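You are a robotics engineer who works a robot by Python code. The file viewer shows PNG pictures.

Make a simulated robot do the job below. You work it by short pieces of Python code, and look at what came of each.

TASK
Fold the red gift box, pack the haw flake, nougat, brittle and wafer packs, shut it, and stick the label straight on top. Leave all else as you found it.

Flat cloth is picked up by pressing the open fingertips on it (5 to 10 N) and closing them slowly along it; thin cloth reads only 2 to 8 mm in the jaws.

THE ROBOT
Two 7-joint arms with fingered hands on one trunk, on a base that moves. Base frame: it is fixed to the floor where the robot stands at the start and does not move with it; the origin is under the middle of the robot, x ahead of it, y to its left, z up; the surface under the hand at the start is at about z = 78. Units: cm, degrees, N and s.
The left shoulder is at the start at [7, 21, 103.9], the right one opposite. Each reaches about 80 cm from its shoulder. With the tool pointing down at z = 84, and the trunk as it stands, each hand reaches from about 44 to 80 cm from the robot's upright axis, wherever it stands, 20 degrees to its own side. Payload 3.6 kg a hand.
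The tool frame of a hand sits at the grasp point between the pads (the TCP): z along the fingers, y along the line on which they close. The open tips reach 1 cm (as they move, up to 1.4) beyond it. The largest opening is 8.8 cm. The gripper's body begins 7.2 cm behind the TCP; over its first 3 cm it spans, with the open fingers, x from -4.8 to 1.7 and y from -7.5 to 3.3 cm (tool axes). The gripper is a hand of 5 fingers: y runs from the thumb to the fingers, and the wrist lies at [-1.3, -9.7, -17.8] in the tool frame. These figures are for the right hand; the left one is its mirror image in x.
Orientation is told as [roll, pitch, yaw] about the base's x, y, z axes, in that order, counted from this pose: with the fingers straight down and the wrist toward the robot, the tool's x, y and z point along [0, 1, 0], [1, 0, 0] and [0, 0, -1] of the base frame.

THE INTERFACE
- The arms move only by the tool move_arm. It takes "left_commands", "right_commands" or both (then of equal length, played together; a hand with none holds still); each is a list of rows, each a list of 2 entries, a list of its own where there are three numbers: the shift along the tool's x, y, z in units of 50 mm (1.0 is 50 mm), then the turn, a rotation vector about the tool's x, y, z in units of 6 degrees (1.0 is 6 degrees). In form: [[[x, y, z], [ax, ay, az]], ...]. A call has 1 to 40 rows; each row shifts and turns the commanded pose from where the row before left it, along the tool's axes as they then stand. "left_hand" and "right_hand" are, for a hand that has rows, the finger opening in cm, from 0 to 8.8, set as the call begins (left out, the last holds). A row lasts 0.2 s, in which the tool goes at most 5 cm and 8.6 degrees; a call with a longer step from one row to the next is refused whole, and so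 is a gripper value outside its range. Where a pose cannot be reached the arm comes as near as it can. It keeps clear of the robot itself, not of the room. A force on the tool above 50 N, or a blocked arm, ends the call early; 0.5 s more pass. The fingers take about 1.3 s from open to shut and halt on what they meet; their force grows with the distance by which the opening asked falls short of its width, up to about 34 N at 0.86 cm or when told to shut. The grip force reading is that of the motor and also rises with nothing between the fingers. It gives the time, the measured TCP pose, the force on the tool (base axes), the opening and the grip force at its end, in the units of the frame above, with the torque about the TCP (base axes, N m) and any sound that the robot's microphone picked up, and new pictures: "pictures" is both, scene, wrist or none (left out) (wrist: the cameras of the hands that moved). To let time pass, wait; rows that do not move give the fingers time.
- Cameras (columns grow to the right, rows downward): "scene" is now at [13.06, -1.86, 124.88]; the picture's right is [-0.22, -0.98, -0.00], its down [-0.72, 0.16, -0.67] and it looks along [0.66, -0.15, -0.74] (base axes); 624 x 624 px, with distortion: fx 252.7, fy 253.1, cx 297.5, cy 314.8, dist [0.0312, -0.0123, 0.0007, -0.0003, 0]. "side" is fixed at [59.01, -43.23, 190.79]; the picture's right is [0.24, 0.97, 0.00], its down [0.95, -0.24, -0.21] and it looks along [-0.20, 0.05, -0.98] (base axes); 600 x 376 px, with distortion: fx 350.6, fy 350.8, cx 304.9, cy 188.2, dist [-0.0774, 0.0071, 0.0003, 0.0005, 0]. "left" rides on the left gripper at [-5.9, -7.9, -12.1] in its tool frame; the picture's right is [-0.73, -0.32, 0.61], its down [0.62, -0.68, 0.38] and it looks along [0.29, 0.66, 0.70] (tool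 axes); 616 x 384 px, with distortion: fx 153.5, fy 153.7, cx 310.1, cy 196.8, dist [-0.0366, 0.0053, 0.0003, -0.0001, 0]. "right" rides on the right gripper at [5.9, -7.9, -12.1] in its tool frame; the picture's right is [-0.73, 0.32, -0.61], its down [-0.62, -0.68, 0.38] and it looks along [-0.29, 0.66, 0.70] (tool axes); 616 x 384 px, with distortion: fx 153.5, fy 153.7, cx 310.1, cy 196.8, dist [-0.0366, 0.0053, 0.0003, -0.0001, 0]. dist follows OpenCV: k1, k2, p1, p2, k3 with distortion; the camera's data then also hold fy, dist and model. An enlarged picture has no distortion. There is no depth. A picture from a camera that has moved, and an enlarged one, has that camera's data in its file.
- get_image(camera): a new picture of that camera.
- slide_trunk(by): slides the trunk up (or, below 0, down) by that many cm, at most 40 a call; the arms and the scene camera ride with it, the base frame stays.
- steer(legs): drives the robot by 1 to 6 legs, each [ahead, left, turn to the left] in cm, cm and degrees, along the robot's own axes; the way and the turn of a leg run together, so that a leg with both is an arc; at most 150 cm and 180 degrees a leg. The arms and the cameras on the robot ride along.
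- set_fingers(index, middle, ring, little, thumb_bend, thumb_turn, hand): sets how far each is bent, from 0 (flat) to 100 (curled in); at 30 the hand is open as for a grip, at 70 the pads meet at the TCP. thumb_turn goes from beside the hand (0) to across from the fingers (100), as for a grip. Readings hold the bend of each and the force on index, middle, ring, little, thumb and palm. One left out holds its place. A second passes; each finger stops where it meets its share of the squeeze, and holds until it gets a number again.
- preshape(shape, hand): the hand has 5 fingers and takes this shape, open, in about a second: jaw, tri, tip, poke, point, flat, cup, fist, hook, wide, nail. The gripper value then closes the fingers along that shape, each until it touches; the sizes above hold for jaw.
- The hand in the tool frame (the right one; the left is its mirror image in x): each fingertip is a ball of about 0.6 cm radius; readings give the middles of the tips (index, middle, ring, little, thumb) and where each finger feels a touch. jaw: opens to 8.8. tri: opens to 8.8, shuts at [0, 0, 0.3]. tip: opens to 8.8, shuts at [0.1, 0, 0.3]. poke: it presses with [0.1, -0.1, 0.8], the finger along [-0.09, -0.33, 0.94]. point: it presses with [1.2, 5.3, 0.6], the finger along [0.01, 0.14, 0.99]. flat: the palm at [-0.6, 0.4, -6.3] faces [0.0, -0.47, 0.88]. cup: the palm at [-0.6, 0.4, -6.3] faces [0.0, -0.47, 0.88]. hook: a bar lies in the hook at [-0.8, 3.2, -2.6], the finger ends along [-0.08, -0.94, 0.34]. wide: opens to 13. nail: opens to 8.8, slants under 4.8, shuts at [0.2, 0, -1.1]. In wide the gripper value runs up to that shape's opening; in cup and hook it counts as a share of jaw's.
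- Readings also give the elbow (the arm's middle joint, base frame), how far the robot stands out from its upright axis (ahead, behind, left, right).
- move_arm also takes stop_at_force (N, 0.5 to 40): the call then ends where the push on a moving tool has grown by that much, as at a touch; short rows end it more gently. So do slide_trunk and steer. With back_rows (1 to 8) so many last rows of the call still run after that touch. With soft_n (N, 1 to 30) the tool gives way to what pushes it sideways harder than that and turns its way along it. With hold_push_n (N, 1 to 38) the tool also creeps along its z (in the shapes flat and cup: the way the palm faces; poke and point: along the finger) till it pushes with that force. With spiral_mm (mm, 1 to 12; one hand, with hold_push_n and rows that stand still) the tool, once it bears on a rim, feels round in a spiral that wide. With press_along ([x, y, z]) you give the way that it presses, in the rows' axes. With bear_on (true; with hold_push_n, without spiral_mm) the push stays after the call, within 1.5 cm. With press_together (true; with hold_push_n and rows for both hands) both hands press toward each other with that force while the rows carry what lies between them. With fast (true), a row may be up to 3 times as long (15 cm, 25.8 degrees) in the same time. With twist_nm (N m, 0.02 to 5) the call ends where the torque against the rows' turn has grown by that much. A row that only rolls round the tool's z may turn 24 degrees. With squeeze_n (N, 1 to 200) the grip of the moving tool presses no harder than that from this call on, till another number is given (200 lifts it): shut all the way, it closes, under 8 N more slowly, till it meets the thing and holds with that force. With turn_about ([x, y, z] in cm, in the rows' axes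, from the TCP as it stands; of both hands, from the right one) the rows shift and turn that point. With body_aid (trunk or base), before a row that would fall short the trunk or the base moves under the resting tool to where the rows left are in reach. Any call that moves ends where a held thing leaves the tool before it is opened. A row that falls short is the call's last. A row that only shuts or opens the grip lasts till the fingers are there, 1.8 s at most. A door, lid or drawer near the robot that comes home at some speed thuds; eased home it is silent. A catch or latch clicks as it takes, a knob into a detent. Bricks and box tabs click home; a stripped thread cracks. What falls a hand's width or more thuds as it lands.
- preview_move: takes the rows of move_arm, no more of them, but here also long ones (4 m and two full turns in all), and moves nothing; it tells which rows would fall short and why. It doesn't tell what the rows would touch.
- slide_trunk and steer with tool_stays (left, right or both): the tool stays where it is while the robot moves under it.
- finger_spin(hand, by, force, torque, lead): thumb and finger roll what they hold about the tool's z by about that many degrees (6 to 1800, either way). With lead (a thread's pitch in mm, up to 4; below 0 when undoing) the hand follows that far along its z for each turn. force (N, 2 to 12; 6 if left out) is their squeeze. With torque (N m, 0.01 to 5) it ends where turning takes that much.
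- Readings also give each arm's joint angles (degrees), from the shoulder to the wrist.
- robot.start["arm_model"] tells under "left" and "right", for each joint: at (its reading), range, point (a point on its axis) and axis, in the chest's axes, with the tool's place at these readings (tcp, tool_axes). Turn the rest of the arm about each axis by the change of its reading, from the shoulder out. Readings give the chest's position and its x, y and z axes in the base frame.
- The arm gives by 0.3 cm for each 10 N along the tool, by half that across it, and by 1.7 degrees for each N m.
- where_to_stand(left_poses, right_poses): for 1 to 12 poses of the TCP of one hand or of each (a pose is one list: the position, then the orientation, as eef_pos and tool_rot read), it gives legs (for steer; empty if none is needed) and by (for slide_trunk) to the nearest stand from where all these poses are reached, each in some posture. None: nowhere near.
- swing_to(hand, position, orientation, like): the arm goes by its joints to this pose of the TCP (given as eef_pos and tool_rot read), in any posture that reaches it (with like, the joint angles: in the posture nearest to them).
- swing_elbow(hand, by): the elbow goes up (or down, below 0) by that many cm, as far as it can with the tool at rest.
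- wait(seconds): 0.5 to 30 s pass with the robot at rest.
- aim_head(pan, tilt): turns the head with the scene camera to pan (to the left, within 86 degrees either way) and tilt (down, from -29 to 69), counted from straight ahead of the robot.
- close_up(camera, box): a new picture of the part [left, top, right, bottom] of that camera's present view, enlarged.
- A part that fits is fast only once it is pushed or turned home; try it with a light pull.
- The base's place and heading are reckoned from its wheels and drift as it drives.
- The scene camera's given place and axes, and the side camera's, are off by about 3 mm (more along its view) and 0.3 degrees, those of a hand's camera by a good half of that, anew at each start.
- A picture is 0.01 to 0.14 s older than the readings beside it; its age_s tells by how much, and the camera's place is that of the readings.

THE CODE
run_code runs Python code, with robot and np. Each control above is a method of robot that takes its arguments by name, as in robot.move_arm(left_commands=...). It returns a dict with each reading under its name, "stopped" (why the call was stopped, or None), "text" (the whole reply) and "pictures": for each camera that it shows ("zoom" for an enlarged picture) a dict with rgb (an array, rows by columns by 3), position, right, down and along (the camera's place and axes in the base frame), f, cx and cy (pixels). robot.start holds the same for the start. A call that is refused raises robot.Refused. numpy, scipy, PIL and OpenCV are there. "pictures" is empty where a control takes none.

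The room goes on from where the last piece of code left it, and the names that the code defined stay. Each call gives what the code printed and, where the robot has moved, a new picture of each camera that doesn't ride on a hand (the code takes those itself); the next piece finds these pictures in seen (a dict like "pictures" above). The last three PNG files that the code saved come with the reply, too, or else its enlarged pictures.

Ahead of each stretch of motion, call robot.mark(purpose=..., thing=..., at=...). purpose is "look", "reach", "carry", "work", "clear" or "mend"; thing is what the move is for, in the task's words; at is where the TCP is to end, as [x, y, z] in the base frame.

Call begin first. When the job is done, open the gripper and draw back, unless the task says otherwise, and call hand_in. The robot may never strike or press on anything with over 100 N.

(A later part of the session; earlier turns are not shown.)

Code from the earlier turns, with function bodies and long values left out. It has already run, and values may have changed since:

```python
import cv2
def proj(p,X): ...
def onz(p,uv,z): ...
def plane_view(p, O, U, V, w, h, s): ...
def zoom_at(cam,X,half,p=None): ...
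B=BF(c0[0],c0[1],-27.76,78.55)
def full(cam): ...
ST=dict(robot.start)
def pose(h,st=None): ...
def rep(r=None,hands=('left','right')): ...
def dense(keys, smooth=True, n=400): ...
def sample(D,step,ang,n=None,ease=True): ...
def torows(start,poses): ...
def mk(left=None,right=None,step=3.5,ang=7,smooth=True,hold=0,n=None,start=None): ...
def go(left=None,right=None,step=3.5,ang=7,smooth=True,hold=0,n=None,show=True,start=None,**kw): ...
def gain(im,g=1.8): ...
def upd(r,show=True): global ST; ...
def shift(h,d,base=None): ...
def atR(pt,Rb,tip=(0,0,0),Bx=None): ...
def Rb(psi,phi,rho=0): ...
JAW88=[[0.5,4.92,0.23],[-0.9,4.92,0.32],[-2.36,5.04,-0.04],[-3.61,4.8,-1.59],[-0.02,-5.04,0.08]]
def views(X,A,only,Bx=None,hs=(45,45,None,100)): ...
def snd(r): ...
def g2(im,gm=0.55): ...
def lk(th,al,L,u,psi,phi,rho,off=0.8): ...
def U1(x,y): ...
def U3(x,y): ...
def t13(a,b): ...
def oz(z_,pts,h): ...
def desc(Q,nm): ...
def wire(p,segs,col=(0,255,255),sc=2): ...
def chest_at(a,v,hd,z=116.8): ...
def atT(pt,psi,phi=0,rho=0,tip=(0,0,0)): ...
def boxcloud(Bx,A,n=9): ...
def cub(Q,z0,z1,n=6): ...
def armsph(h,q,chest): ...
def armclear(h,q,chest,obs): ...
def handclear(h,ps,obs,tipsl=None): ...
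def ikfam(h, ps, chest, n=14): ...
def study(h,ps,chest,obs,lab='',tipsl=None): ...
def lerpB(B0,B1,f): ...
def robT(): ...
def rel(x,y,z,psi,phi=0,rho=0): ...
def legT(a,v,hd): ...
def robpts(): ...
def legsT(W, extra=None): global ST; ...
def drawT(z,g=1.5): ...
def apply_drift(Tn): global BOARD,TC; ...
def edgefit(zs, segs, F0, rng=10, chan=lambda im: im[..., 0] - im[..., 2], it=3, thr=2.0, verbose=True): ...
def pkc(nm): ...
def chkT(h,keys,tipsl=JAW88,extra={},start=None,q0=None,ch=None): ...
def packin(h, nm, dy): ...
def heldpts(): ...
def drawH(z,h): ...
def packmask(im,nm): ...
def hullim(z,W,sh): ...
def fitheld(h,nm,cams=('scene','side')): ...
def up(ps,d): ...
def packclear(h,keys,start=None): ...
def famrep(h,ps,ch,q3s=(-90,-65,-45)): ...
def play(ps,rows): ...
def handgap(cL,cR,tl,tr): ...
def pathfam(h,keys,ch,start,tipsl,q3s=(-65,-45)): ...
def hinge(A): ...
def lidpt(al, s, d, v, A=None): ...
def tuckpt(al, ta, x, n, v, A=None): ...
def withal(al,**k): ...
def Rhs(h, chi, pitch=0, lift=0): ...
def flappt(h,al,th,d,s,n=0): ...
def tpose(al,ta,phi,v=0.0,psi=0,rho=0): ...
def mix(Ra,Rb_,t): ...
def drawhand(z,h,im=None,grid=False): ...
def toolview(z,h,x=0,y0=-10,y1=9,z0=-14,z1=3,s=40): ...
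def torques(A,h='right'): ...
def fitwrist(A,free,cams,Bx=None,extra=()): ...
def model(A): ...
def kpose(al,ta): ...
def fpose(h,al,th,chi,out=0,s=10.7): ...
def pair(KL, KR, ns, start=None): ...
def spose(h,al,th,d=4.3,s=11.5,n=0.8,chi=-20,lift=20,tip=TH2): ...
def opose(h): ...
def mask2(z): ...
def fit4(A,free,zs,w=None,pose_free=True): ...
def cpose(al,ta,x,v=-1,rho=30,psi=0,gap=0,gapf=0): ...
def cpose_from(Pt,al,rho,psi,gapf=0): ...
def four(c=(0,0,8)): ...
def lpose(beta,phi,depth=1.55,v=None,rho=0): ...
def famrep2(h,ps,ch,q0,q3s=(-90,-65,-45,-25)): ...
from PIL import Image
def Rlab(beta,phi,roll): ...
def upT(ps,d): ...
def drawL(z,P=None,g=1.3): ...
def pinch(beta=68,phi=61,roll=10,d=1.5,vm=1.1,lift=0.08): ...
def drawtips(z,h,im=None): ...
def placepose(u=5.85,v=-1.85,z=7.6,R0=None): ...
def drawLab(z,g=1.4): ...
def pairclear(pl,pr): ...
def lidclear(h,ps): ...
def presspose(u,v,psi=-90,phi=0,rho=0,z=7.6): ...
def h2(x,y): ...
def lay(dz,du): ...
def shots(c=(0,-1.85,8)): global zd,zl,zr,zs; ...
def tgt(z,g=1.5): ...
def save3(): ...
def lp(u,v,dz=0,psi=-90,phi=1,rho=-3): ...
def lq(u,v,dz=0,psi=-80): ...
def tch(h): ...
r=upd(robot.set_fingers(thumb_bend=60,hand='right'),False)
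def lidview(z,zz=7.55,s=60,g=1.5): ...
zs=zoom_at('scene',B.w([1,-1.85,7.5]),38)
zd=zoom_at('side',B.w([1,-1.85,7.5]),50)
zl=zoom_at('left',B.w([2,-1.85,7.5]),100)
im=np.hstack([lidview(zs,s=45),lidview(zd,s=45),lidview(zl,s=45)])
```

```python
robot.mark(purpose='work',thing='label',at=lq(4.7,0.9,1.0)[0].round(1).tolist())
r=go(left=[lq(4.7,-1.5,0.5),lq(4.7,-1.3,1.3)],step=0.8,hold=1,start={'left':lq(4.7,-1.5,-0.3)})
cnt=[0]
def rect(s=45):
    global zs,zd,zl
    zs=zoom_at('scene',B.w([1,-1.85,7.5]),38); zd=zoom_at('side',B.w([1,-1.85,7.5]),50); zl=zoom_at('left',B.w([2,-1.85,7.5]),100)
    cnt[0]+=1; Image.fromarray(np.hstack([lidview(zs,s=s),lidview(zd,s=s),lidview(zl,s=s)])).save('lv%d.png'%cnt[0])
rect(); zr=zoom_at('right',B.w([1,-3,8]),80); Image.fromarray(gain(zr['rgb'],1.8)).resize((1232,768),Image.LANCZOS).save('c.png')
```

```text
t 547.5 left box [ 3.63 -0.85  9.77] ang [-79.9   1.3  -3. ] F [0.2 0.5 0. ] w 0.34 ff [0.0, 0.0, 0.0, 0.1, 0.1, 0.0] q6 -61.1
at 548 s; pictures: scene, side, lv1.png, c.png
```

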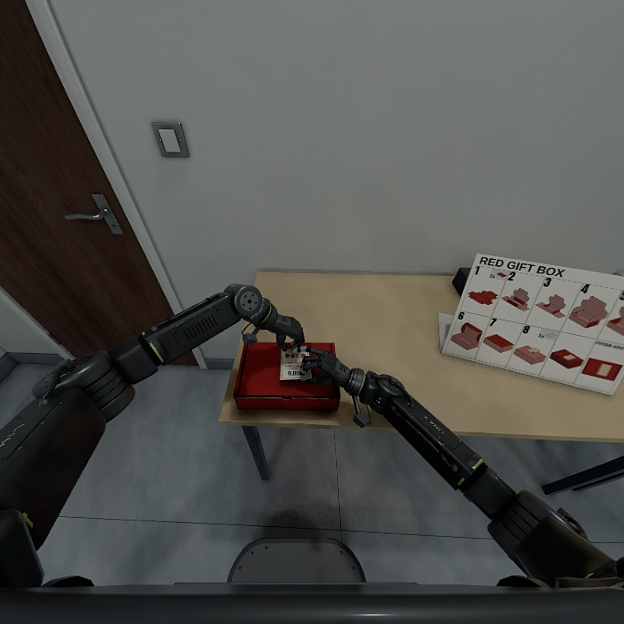

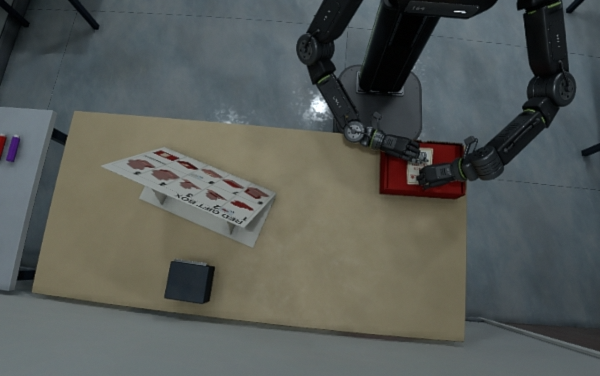

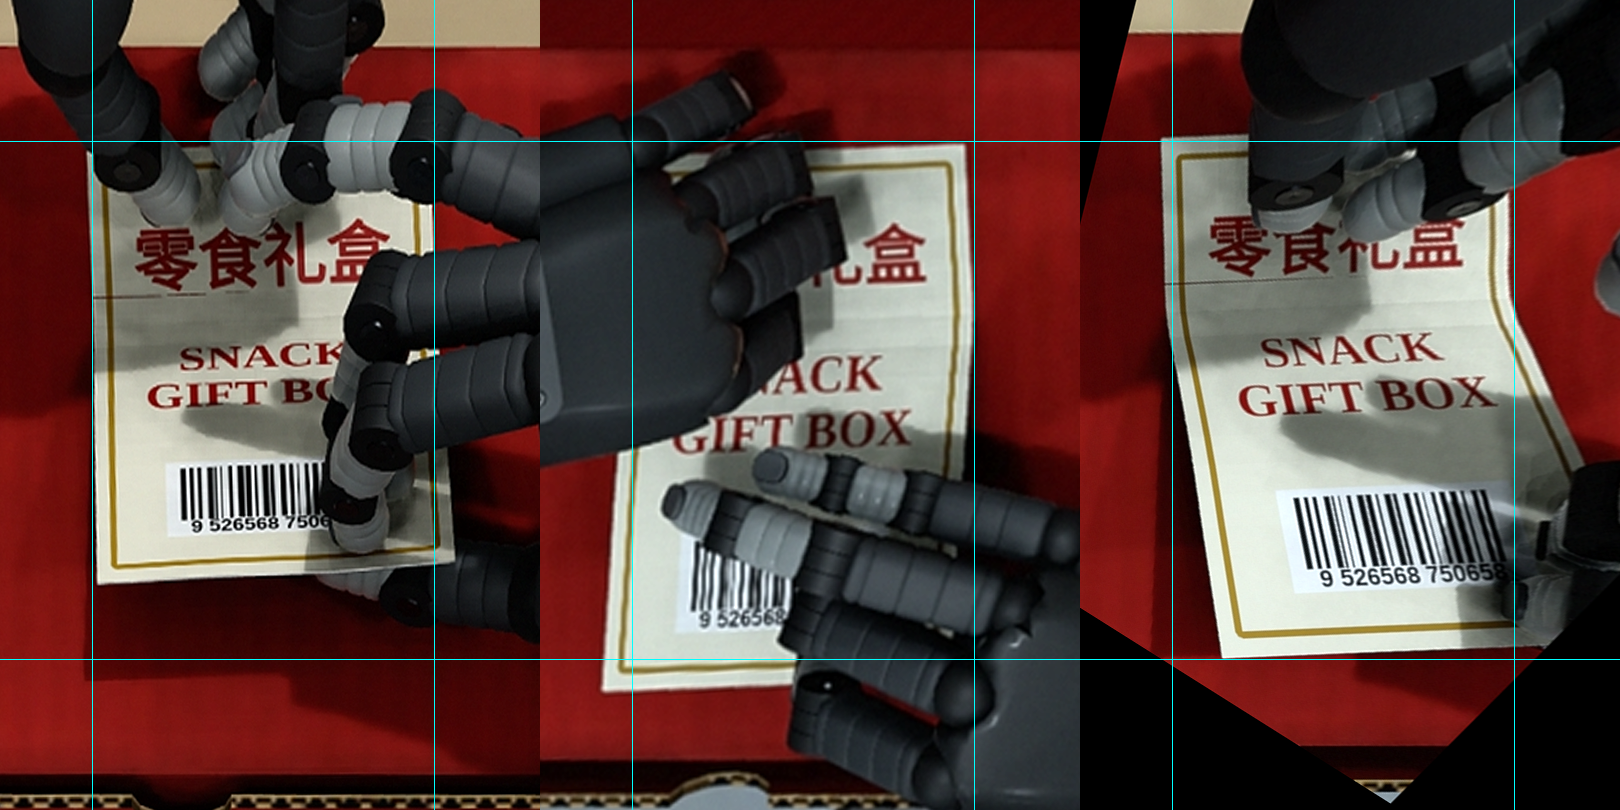

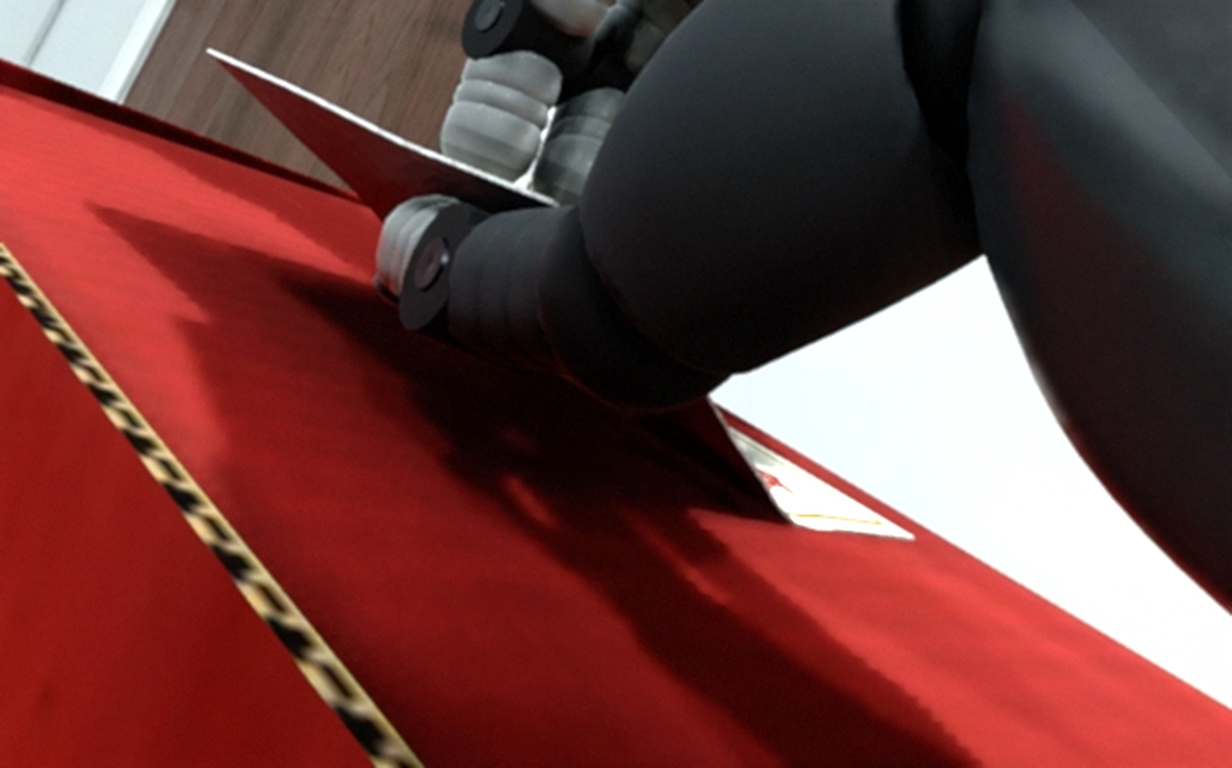

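```python
pr=pose('right')
KR_=[up(pr,[-1.5,-1.1,0.05]),up(pr,[-3.0,-2.2,0.15]),up(pr,[-4.5,-6,2.5]),up(pr,[-5.5,-12,5.5])]
print([min(lidclear('right',ps)[0].values()) for ps in sample(dense([pr]+KR_),1.5,7)],[pairclear(pose('left'),ps)[0] for ps in KR_])
robot.mark(purpose='clear',thing='label',at=KR_[-1][0].round(1).tolist())
r=go(right=KR_[:2],step=0.7,show=True)
rect(); zr=zoom_at('right',B.w([-1,-3,8]),90); Image.fromarray(gain(zr['rgb'],1.8)).resize((1232,768),Image.LANCZOS).save('c.png')
```

```text
[0.3, 0.4, 0.5, 0.8, 1.6, 2.4, 3.2, 3.9, 4.6, 5.3, 6.2, 6.7] [2.7, 4.5, 7.4, 12.6]
t 549.5 right box [-6.45 -5.19 10.84] ang [51.  60.5 23.7] F [-0.5  0.   0.3] w 0.11 ff [0.0, 0.1, 0.1, 0.0, 0.1, 0.0] q6 39.8
at 549 s; pictures: scene, side, lv2.png, c.png
```

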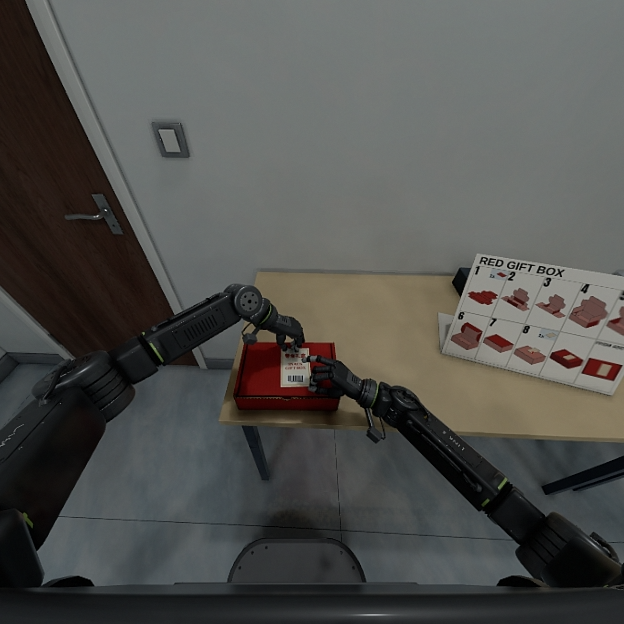

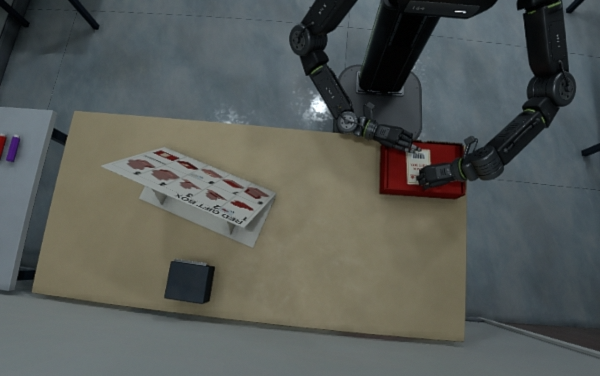

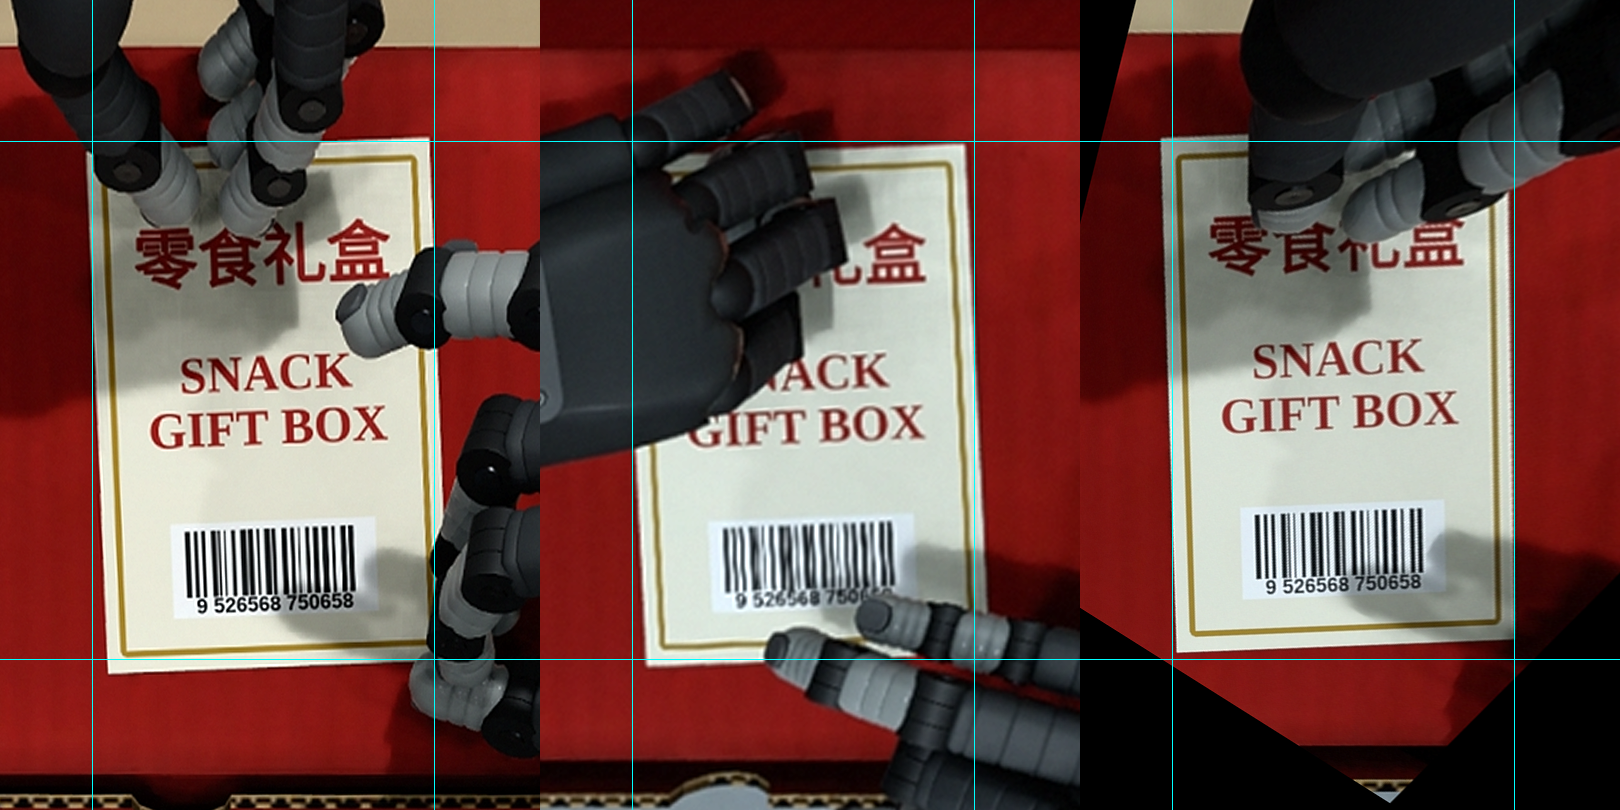

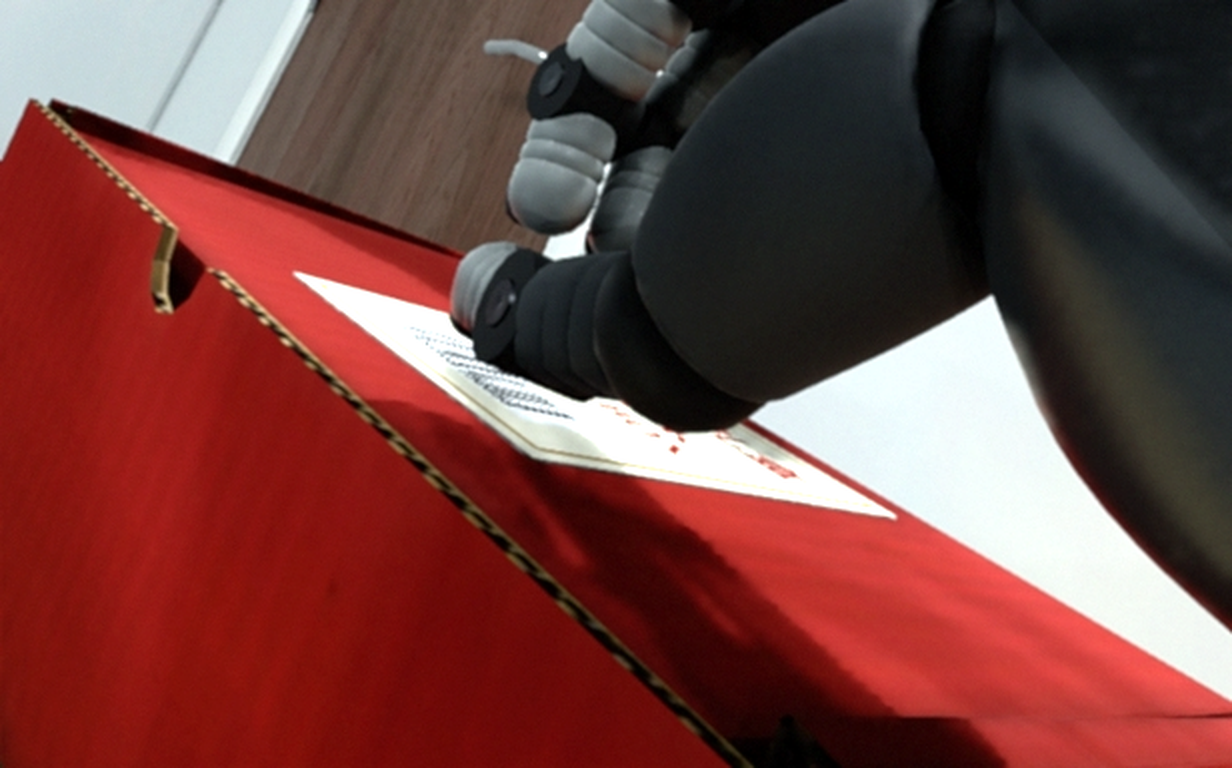

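```python
RR=atR([-9,-32,22],Rb(55,45,15))
print(robot.preview_move(**mk(right=KR_[2:]+[RR],step=3))['text'][:60]); chkT('right',KR_[2:]+[RR],JAW88)
robot.mark(purpose='clear',thing='label',at=RR[0].round(1).tolist())
r=go(right=KR_[2:],step=2.5,start={'right':KR_[1]},show=False)
r=go(right=[RR],step=3.5,start={'right':KR_[-1]},right_hand=8.8)
print(ST['right_shape'],ST['right_bend'])
spots=[(4.4,0.35),(4.4,-4.7),(0.55,-4.8),(0.55,-2.2),(0.55,0.2),(-3.3,0.05),(-3.3,-2.35),(-3.3,-4.95)]
ks=[]
for u,v in spots: ks+=[lq(u,v,1.0),lq(u,v,-0.4),lq(u,v,1.0)]
print(robot.preview_move(**mk(left=ks,step=4,smooth=False))['text'][:80])
```

```text
every row is in reach
right fingertips at the last pose, as 
right 10 rows e0.00 m27 [ 24.  90. -52. 103.   6.  54.  71.] {'box': (-0.4, 'thumb3', 1), 'table': (5.3, 'wrist', 1), 'arm-table': (5.7, 1)}
t 554.0 right box [ -9.02 -31.98  22.19] ang [54.9 44.9 15. ] F [ 0.   0.  -0.6] w 8.64 ff [0.1, 0.1, 0.0, 0.0, 0.0, 0.0] q6 53.4
jaw [31.0, 30.0, 30.0, 34.0, 27.0, 97.0]
every row is in reach
left fingertips at the last pose, as now bent (base frame)
at 554 s; pictures: scene, side
```

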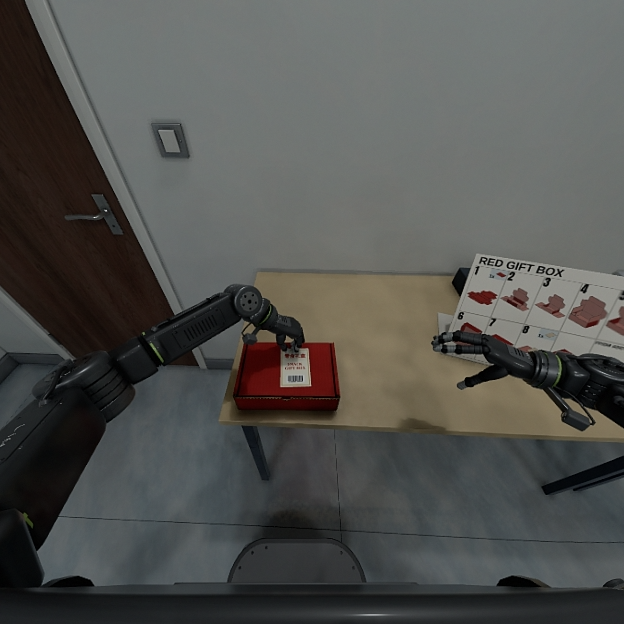

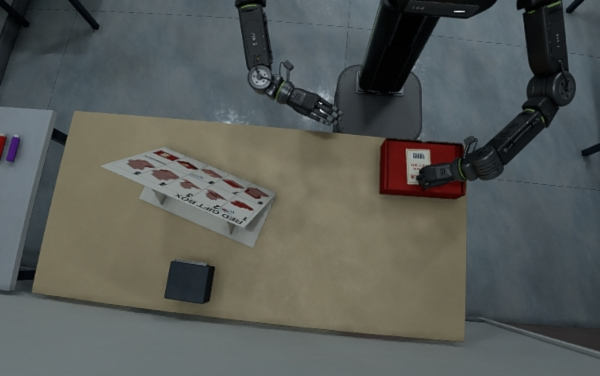

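```python
CUR=[lq(4.7,-1.3,1.3),(4.7,-1.3),False]
def dab(u,v,dz=-0.42):
    s,(u0,v0),down=CUR; K=[]
    if down: K+=[lq(u0,v0,0.35),lq(u0+.15*(u-u0),v0+.15*(v-v0),1.1)]
    K+=[lq(u0+.6*(u-u0),v0+.6*(v-v0),1.3),lq(u,v,0.95),lq(u,v,0.3),lq(u,v,dz+0.15),lq(u,v,dz)]
    rows=torows(s,K)+[[[0,0,0],[0,0,0]]]*2
    robot.mark(purpose='work',thing='label',at=K[-1][0].round(1).tolist())
    r=upd(robot.move_arm(left_commands=rows),False); CUR[:]=[K[-1],(u,v),True]
    print((u,v),r['stopped'],B.b(pose('left')[0]).round(2),(np.array(ST['left_mean force'])@B.R).round(1),ST['left_finger forces'],tch('left')); snd(r) if 'snd' in globals() else None
    return r
r=dab(*spots[0]); r=dab(*spots[1])
rect()
```

```text
(4.4, 0.35) None [3.4  0.92 8.42] [-0.   0.9 11.5] [0.0, 4.0, 0.1, 0.1, 8.0, 0.0] [None, [4.77, 0.63, 7.49], None, None, [2.86, 1.92, 7.4]]
sounds: []
(4.4, -4.7) None [ 3.38 -4.27  8.56] [-1.   0.8  9.5] [0.1, 2.9, 0.0, 0.0, 8.1, 0.0] [None, [4.7, -4.49, 7.6], None, None, [2.97, -3.28, 7.5]]
sounds: []
at 558 s; pictures: scene, side, lv3.png
```

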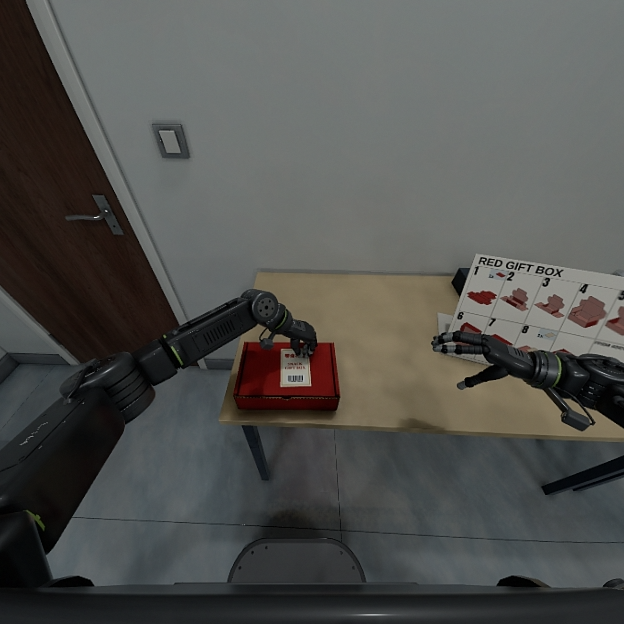

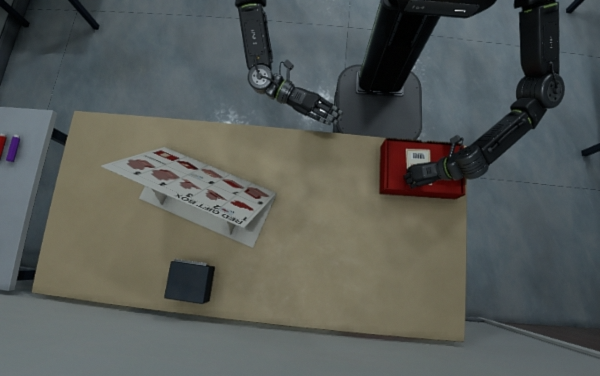

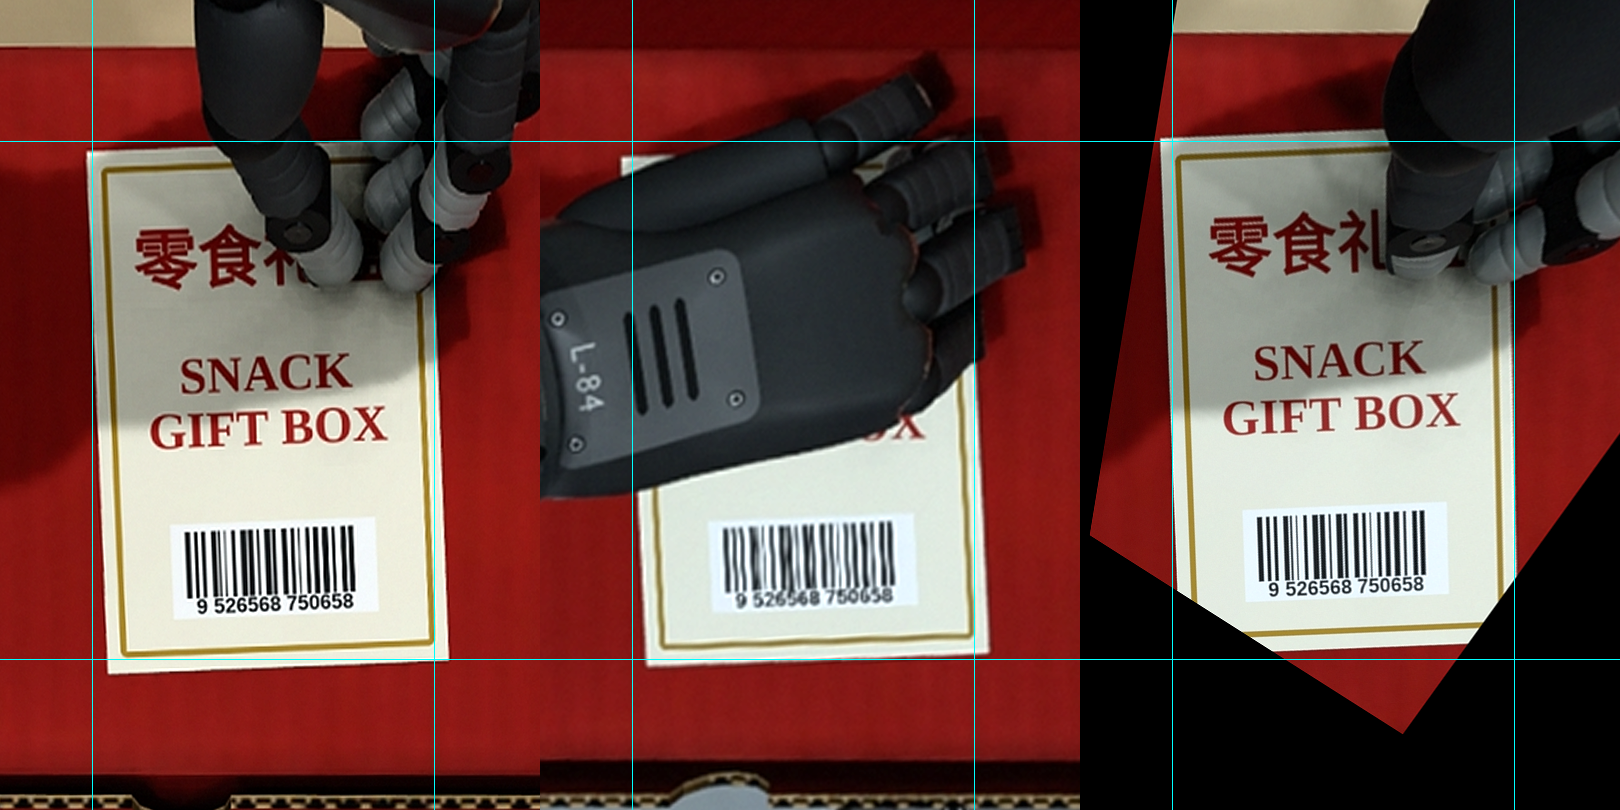

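```python
for u,v in[(0.6,-5.3),(0.6,-2.8),(0.6,-0.3)]: r=dab(u,v,-0.42)
for u,v in[(-3.4,-0.45),(-3.4,-2.95),(-3.4,-5.45)]: r=dab(u,v,-0.52)
rect()
```

```text
(0.6, -5.3) None [-0.34 -4.78  8.27] [-0.4  0.9  7.8] [0.1, 2.3, 0.1, 0.0, 5.2, 0.1] [None, [0.95, -5.14, 7.33], None, None, [-0.75, -3.79, 7.24]]
sounds: []
(0.6, -2.8) None [-0.47 -2.31  8.25] [ 0.2 -0.2  7.5] [0.1, 2.9, 0.0, 0.0, 4.9, 0.1] [None, [0.89, -2.67, 7.27], None, None, [-1.07, -1.31, 7.24]]
sounds: []
(0.6, -0.3) None [-0.4   0.11  8.32] [ 0.5 -0.9  6. ] [0.0, 4.3, 0.0, 0.0, 2.4, 0.0] [None, [0.91, -0.19, 7.37], None, None, [-1.0, 1.17, 7.33]]
sounds: []
(-3.4, -0.45) None [-4.34  0.05  8.23] [ 0.7 -1.1  9.1] [0.0, 6.2, 0.0, 0.0, 4.2, 0.1] [None, [-3.11, -0.28, 7.3], None, None, [-4.77, 1.05, 7.33]]
sounds: []
(-3.4, -2.95) None [-4.35 -2.5   8.22] [ 0.1 -0.1  7.1] [0.0, 3.3, 0.0, 0.1, 4.7, 0.0] [None, [-3.01, -2.71, 7.21], None, None, [-4.88, -1.49, 7.21]]
sounds: []
(-3.4, -5.45) None [-4.37 -4.97  8.26] [ 0.1 -1.6  7.3] [0.0, 5.5, 0.0, 0.0, 2.7, 0.0] [None, [-2.99, -5.27, 7.35], None, None, [-4.8, -4.01, 7.25]]
sounds: []
at 571 s; pictures: scene, side, lv4.png
```

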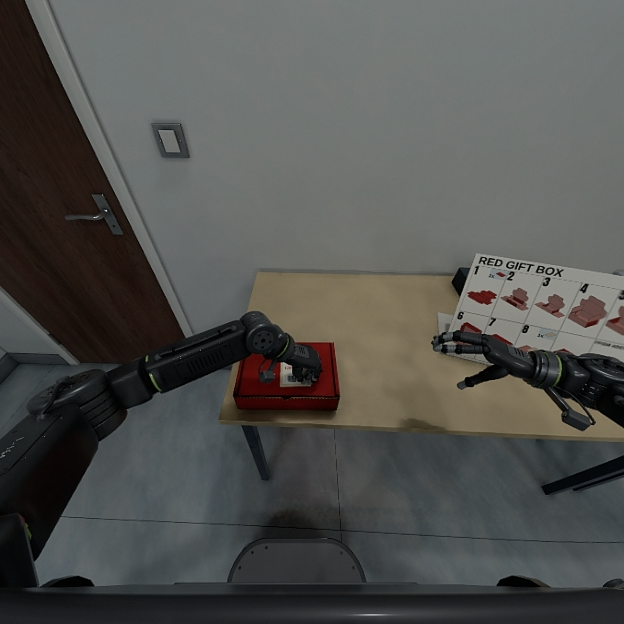

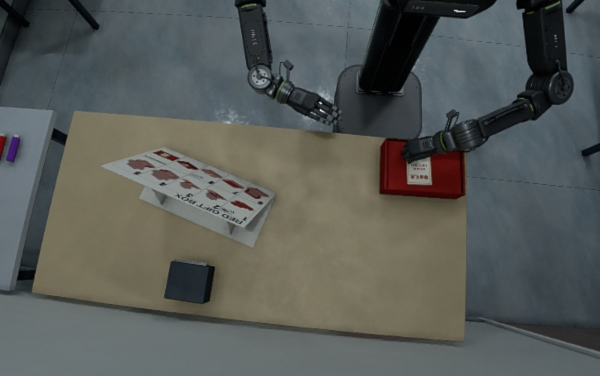

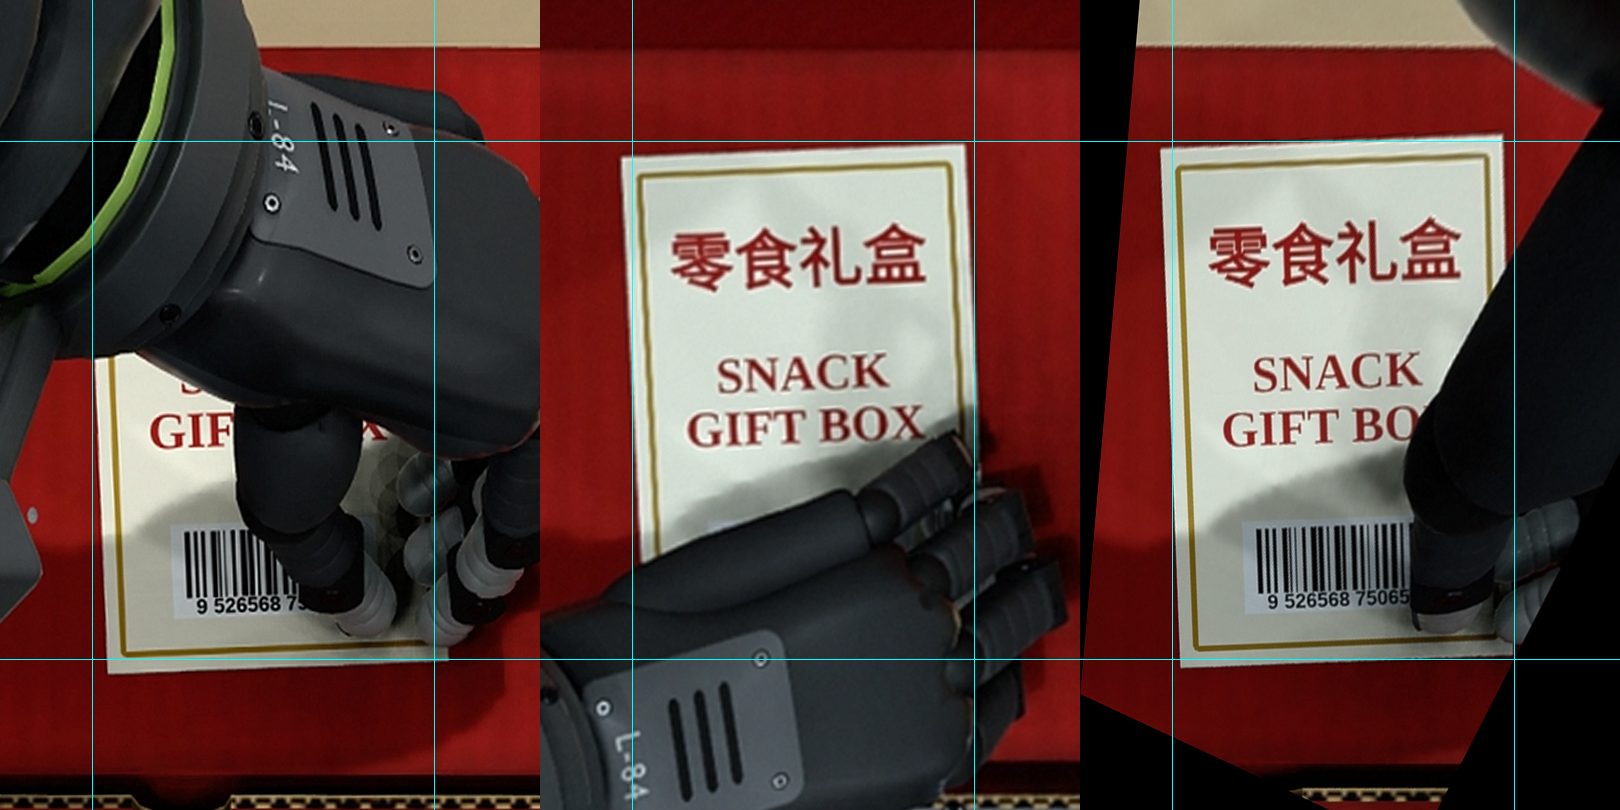

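```python
LR=atR([-9,26,21],Rb(-75,5,5))
k1=[lq(-3.4,-5.45,1.0),lq(-3.6,-4.5,4.5)]
print(robot.preview_move(**mk(left=k1+[LR],step=3.5,start={'left':CUR[0]}))['text'][:40])
robot.mark(purpose='clear',thing='label',at=LR[0].round(1).tolist())
r=go(left=k1,step=2,start={'left':CUR[0]},show=False)
r=go(left=[up(k1[-1],[-1,7,4]),LR],step=3.5,start={'left':k1[-1]},left_hand=8.8)
zs=zoom_at('scene',B.w([0,0,5]),62); zd=zoom_at('side',B.w([0,0,5]),60); zr=zoom_at('right',B.w([0,0,5]),60); zl=zoom_at('left',B.w([0,0,5]),60)
Image.fromarray(gain(zs['rgb'],1.5)).resize((1248,1248),Image.LANCZOS).save('fa.png')
Image.fromarray(gain(zd['rgb'],1.3)).resize((1200,752),Image.LANCZOS).save('fb.png')
a=np.vstack([gain(zr['rgb'],1.6),gain(zl['rgb'],1.6)]); Image.fromarray(a).resize((924,int(1.5*a.shape[0])),Image.LANCZOS).save('fc.png')
```

```text
every row is in reach
left fingertips at
t 575.9 left box [-9.08 26.06 21.01] ang [-74.7   5.    4.8] F [-0.4 -0.7  0.4] w 8.46 ff [0.0, 0.0, 0.0, 0.0, 0.1, 0.1] q6 -56.2
at 576 s; pictures: scene, side, fa.png, fb.png, fc.png
```

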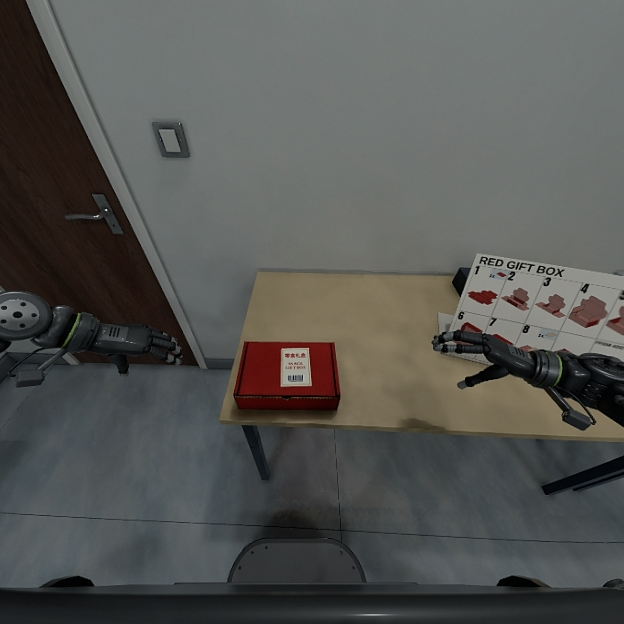

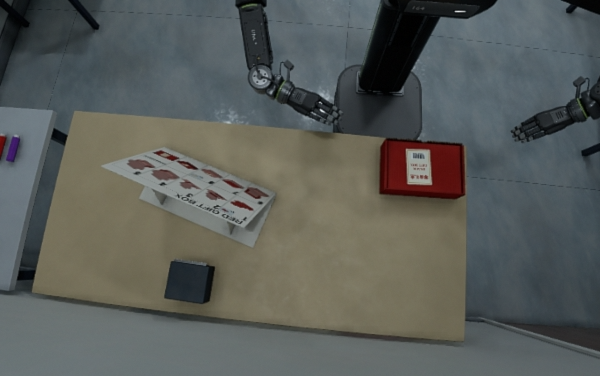

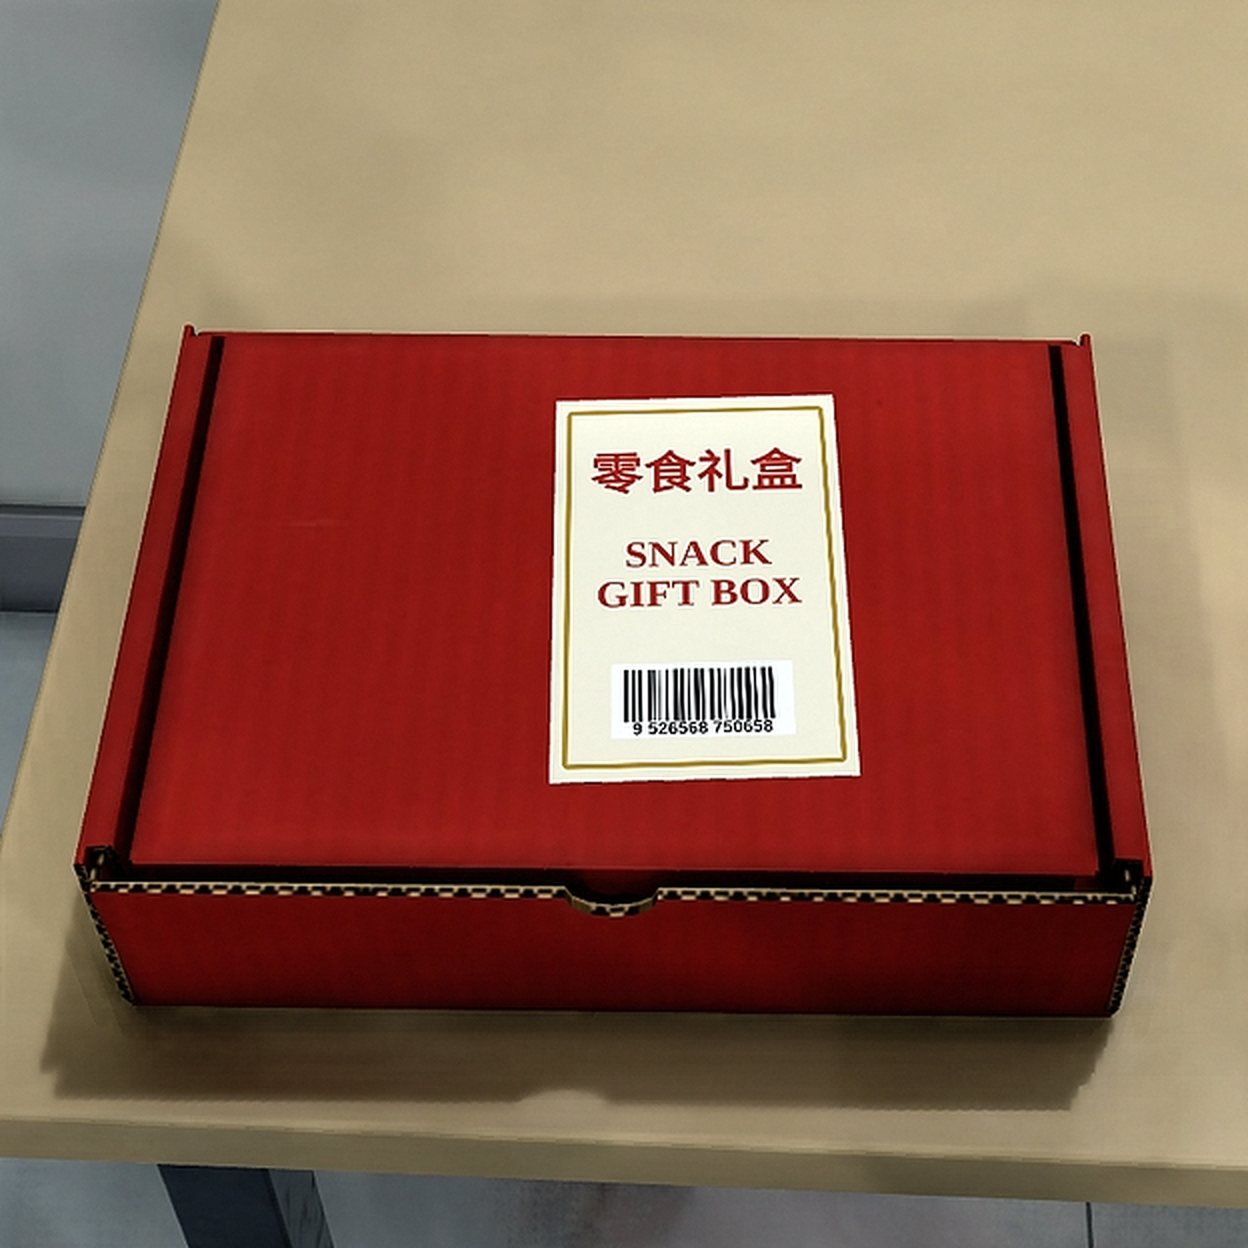

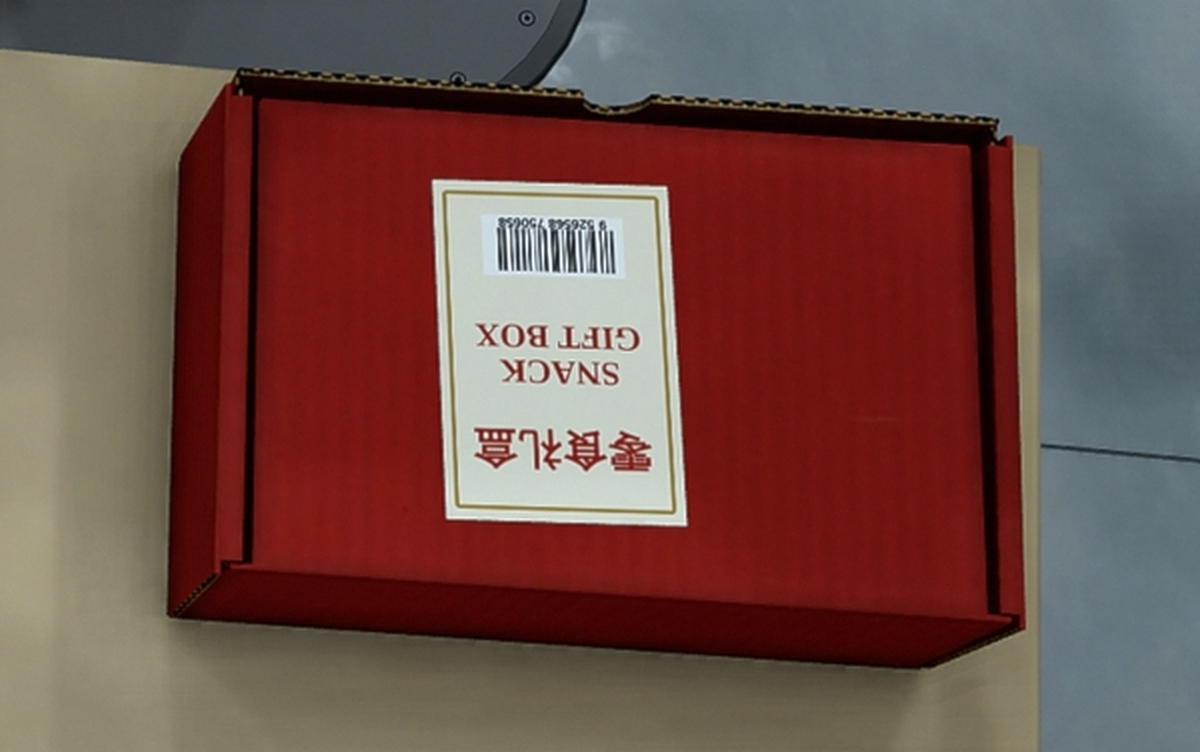

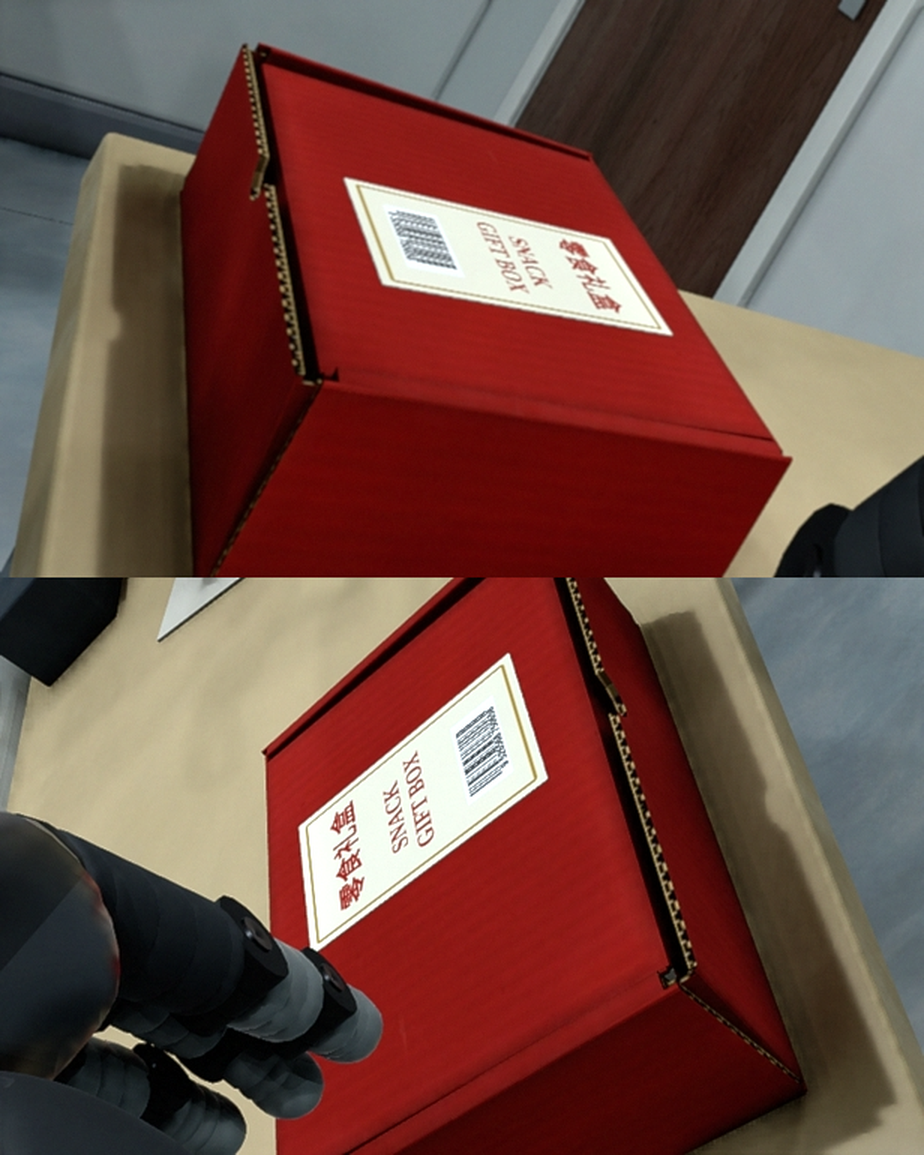

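```python
r=upd(robot.wait(seconds=3),False); snd(r)
zs2=zoom_at('scene',B.w([0,0,5]),62)
def corners(z):
    im=z['rgb'].astype(int); m=((im[...,1]>0.8*im[...,0])&(im[...,2]>0.72*im[...,0])&(im.sum(2)>380)).astype(np.uint8)
    pm=np.zeros(m.shape,np.uint8); cv2.fillPoly(pm,[np.round(proj(z,B.w(np.array([[7,4,7.5],[7,-8,7.5],[-7,-8,7.5],[-7,4,7.5]])))).astype(np.int32)],1)
    c=max(cv2.findContours(m*pm,cv2.RETR_EXTERNAL,cv2.CHAIN_APPROX_NONE)[0],key=cv2.contourArea)[:,0].astype(float)
    P=B.b(onz(z,c,B.w([0,0,7.5])[2]))[:,:2].astype(np.float32); return cv2.minAreaRect(P)
print(corners(zs),corners(zs2),corners(zd))
print('change after wait',np.abs(cv2.GaussianBlur(zs['rgb'],(7,7),2).astype(int)-cv2.GaussianBlur(zs2['rgb'],(7,7),2)).max())
s0=robot.start['pictures']['side']['rgb']; s1=full('side')['rgb']
Image.fromarray(np.vstack([s0,s1,((s0.astype(int)+s1)//2).astype(np.uint8)])).resize((900,1692),Image.LANCZOS).save('cmp.png')
```

```text
sounds: []
((0.04710674285888672, -1.9389328956604004), (11.631388664245605, 7.614473342895508), 2.307891368865967) ((0.04919767379760742, -1.9369115829467773), (11.62495231628418, 7.618109703063965), 2.342832088470459) ((0.0021920204162597656, -1.873593807220459), (11.39046859741211, 7.613937854766846), 2.7244930267333984)
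change after wait 10
at 579 s; pictures: scene, side, cmp.png
```

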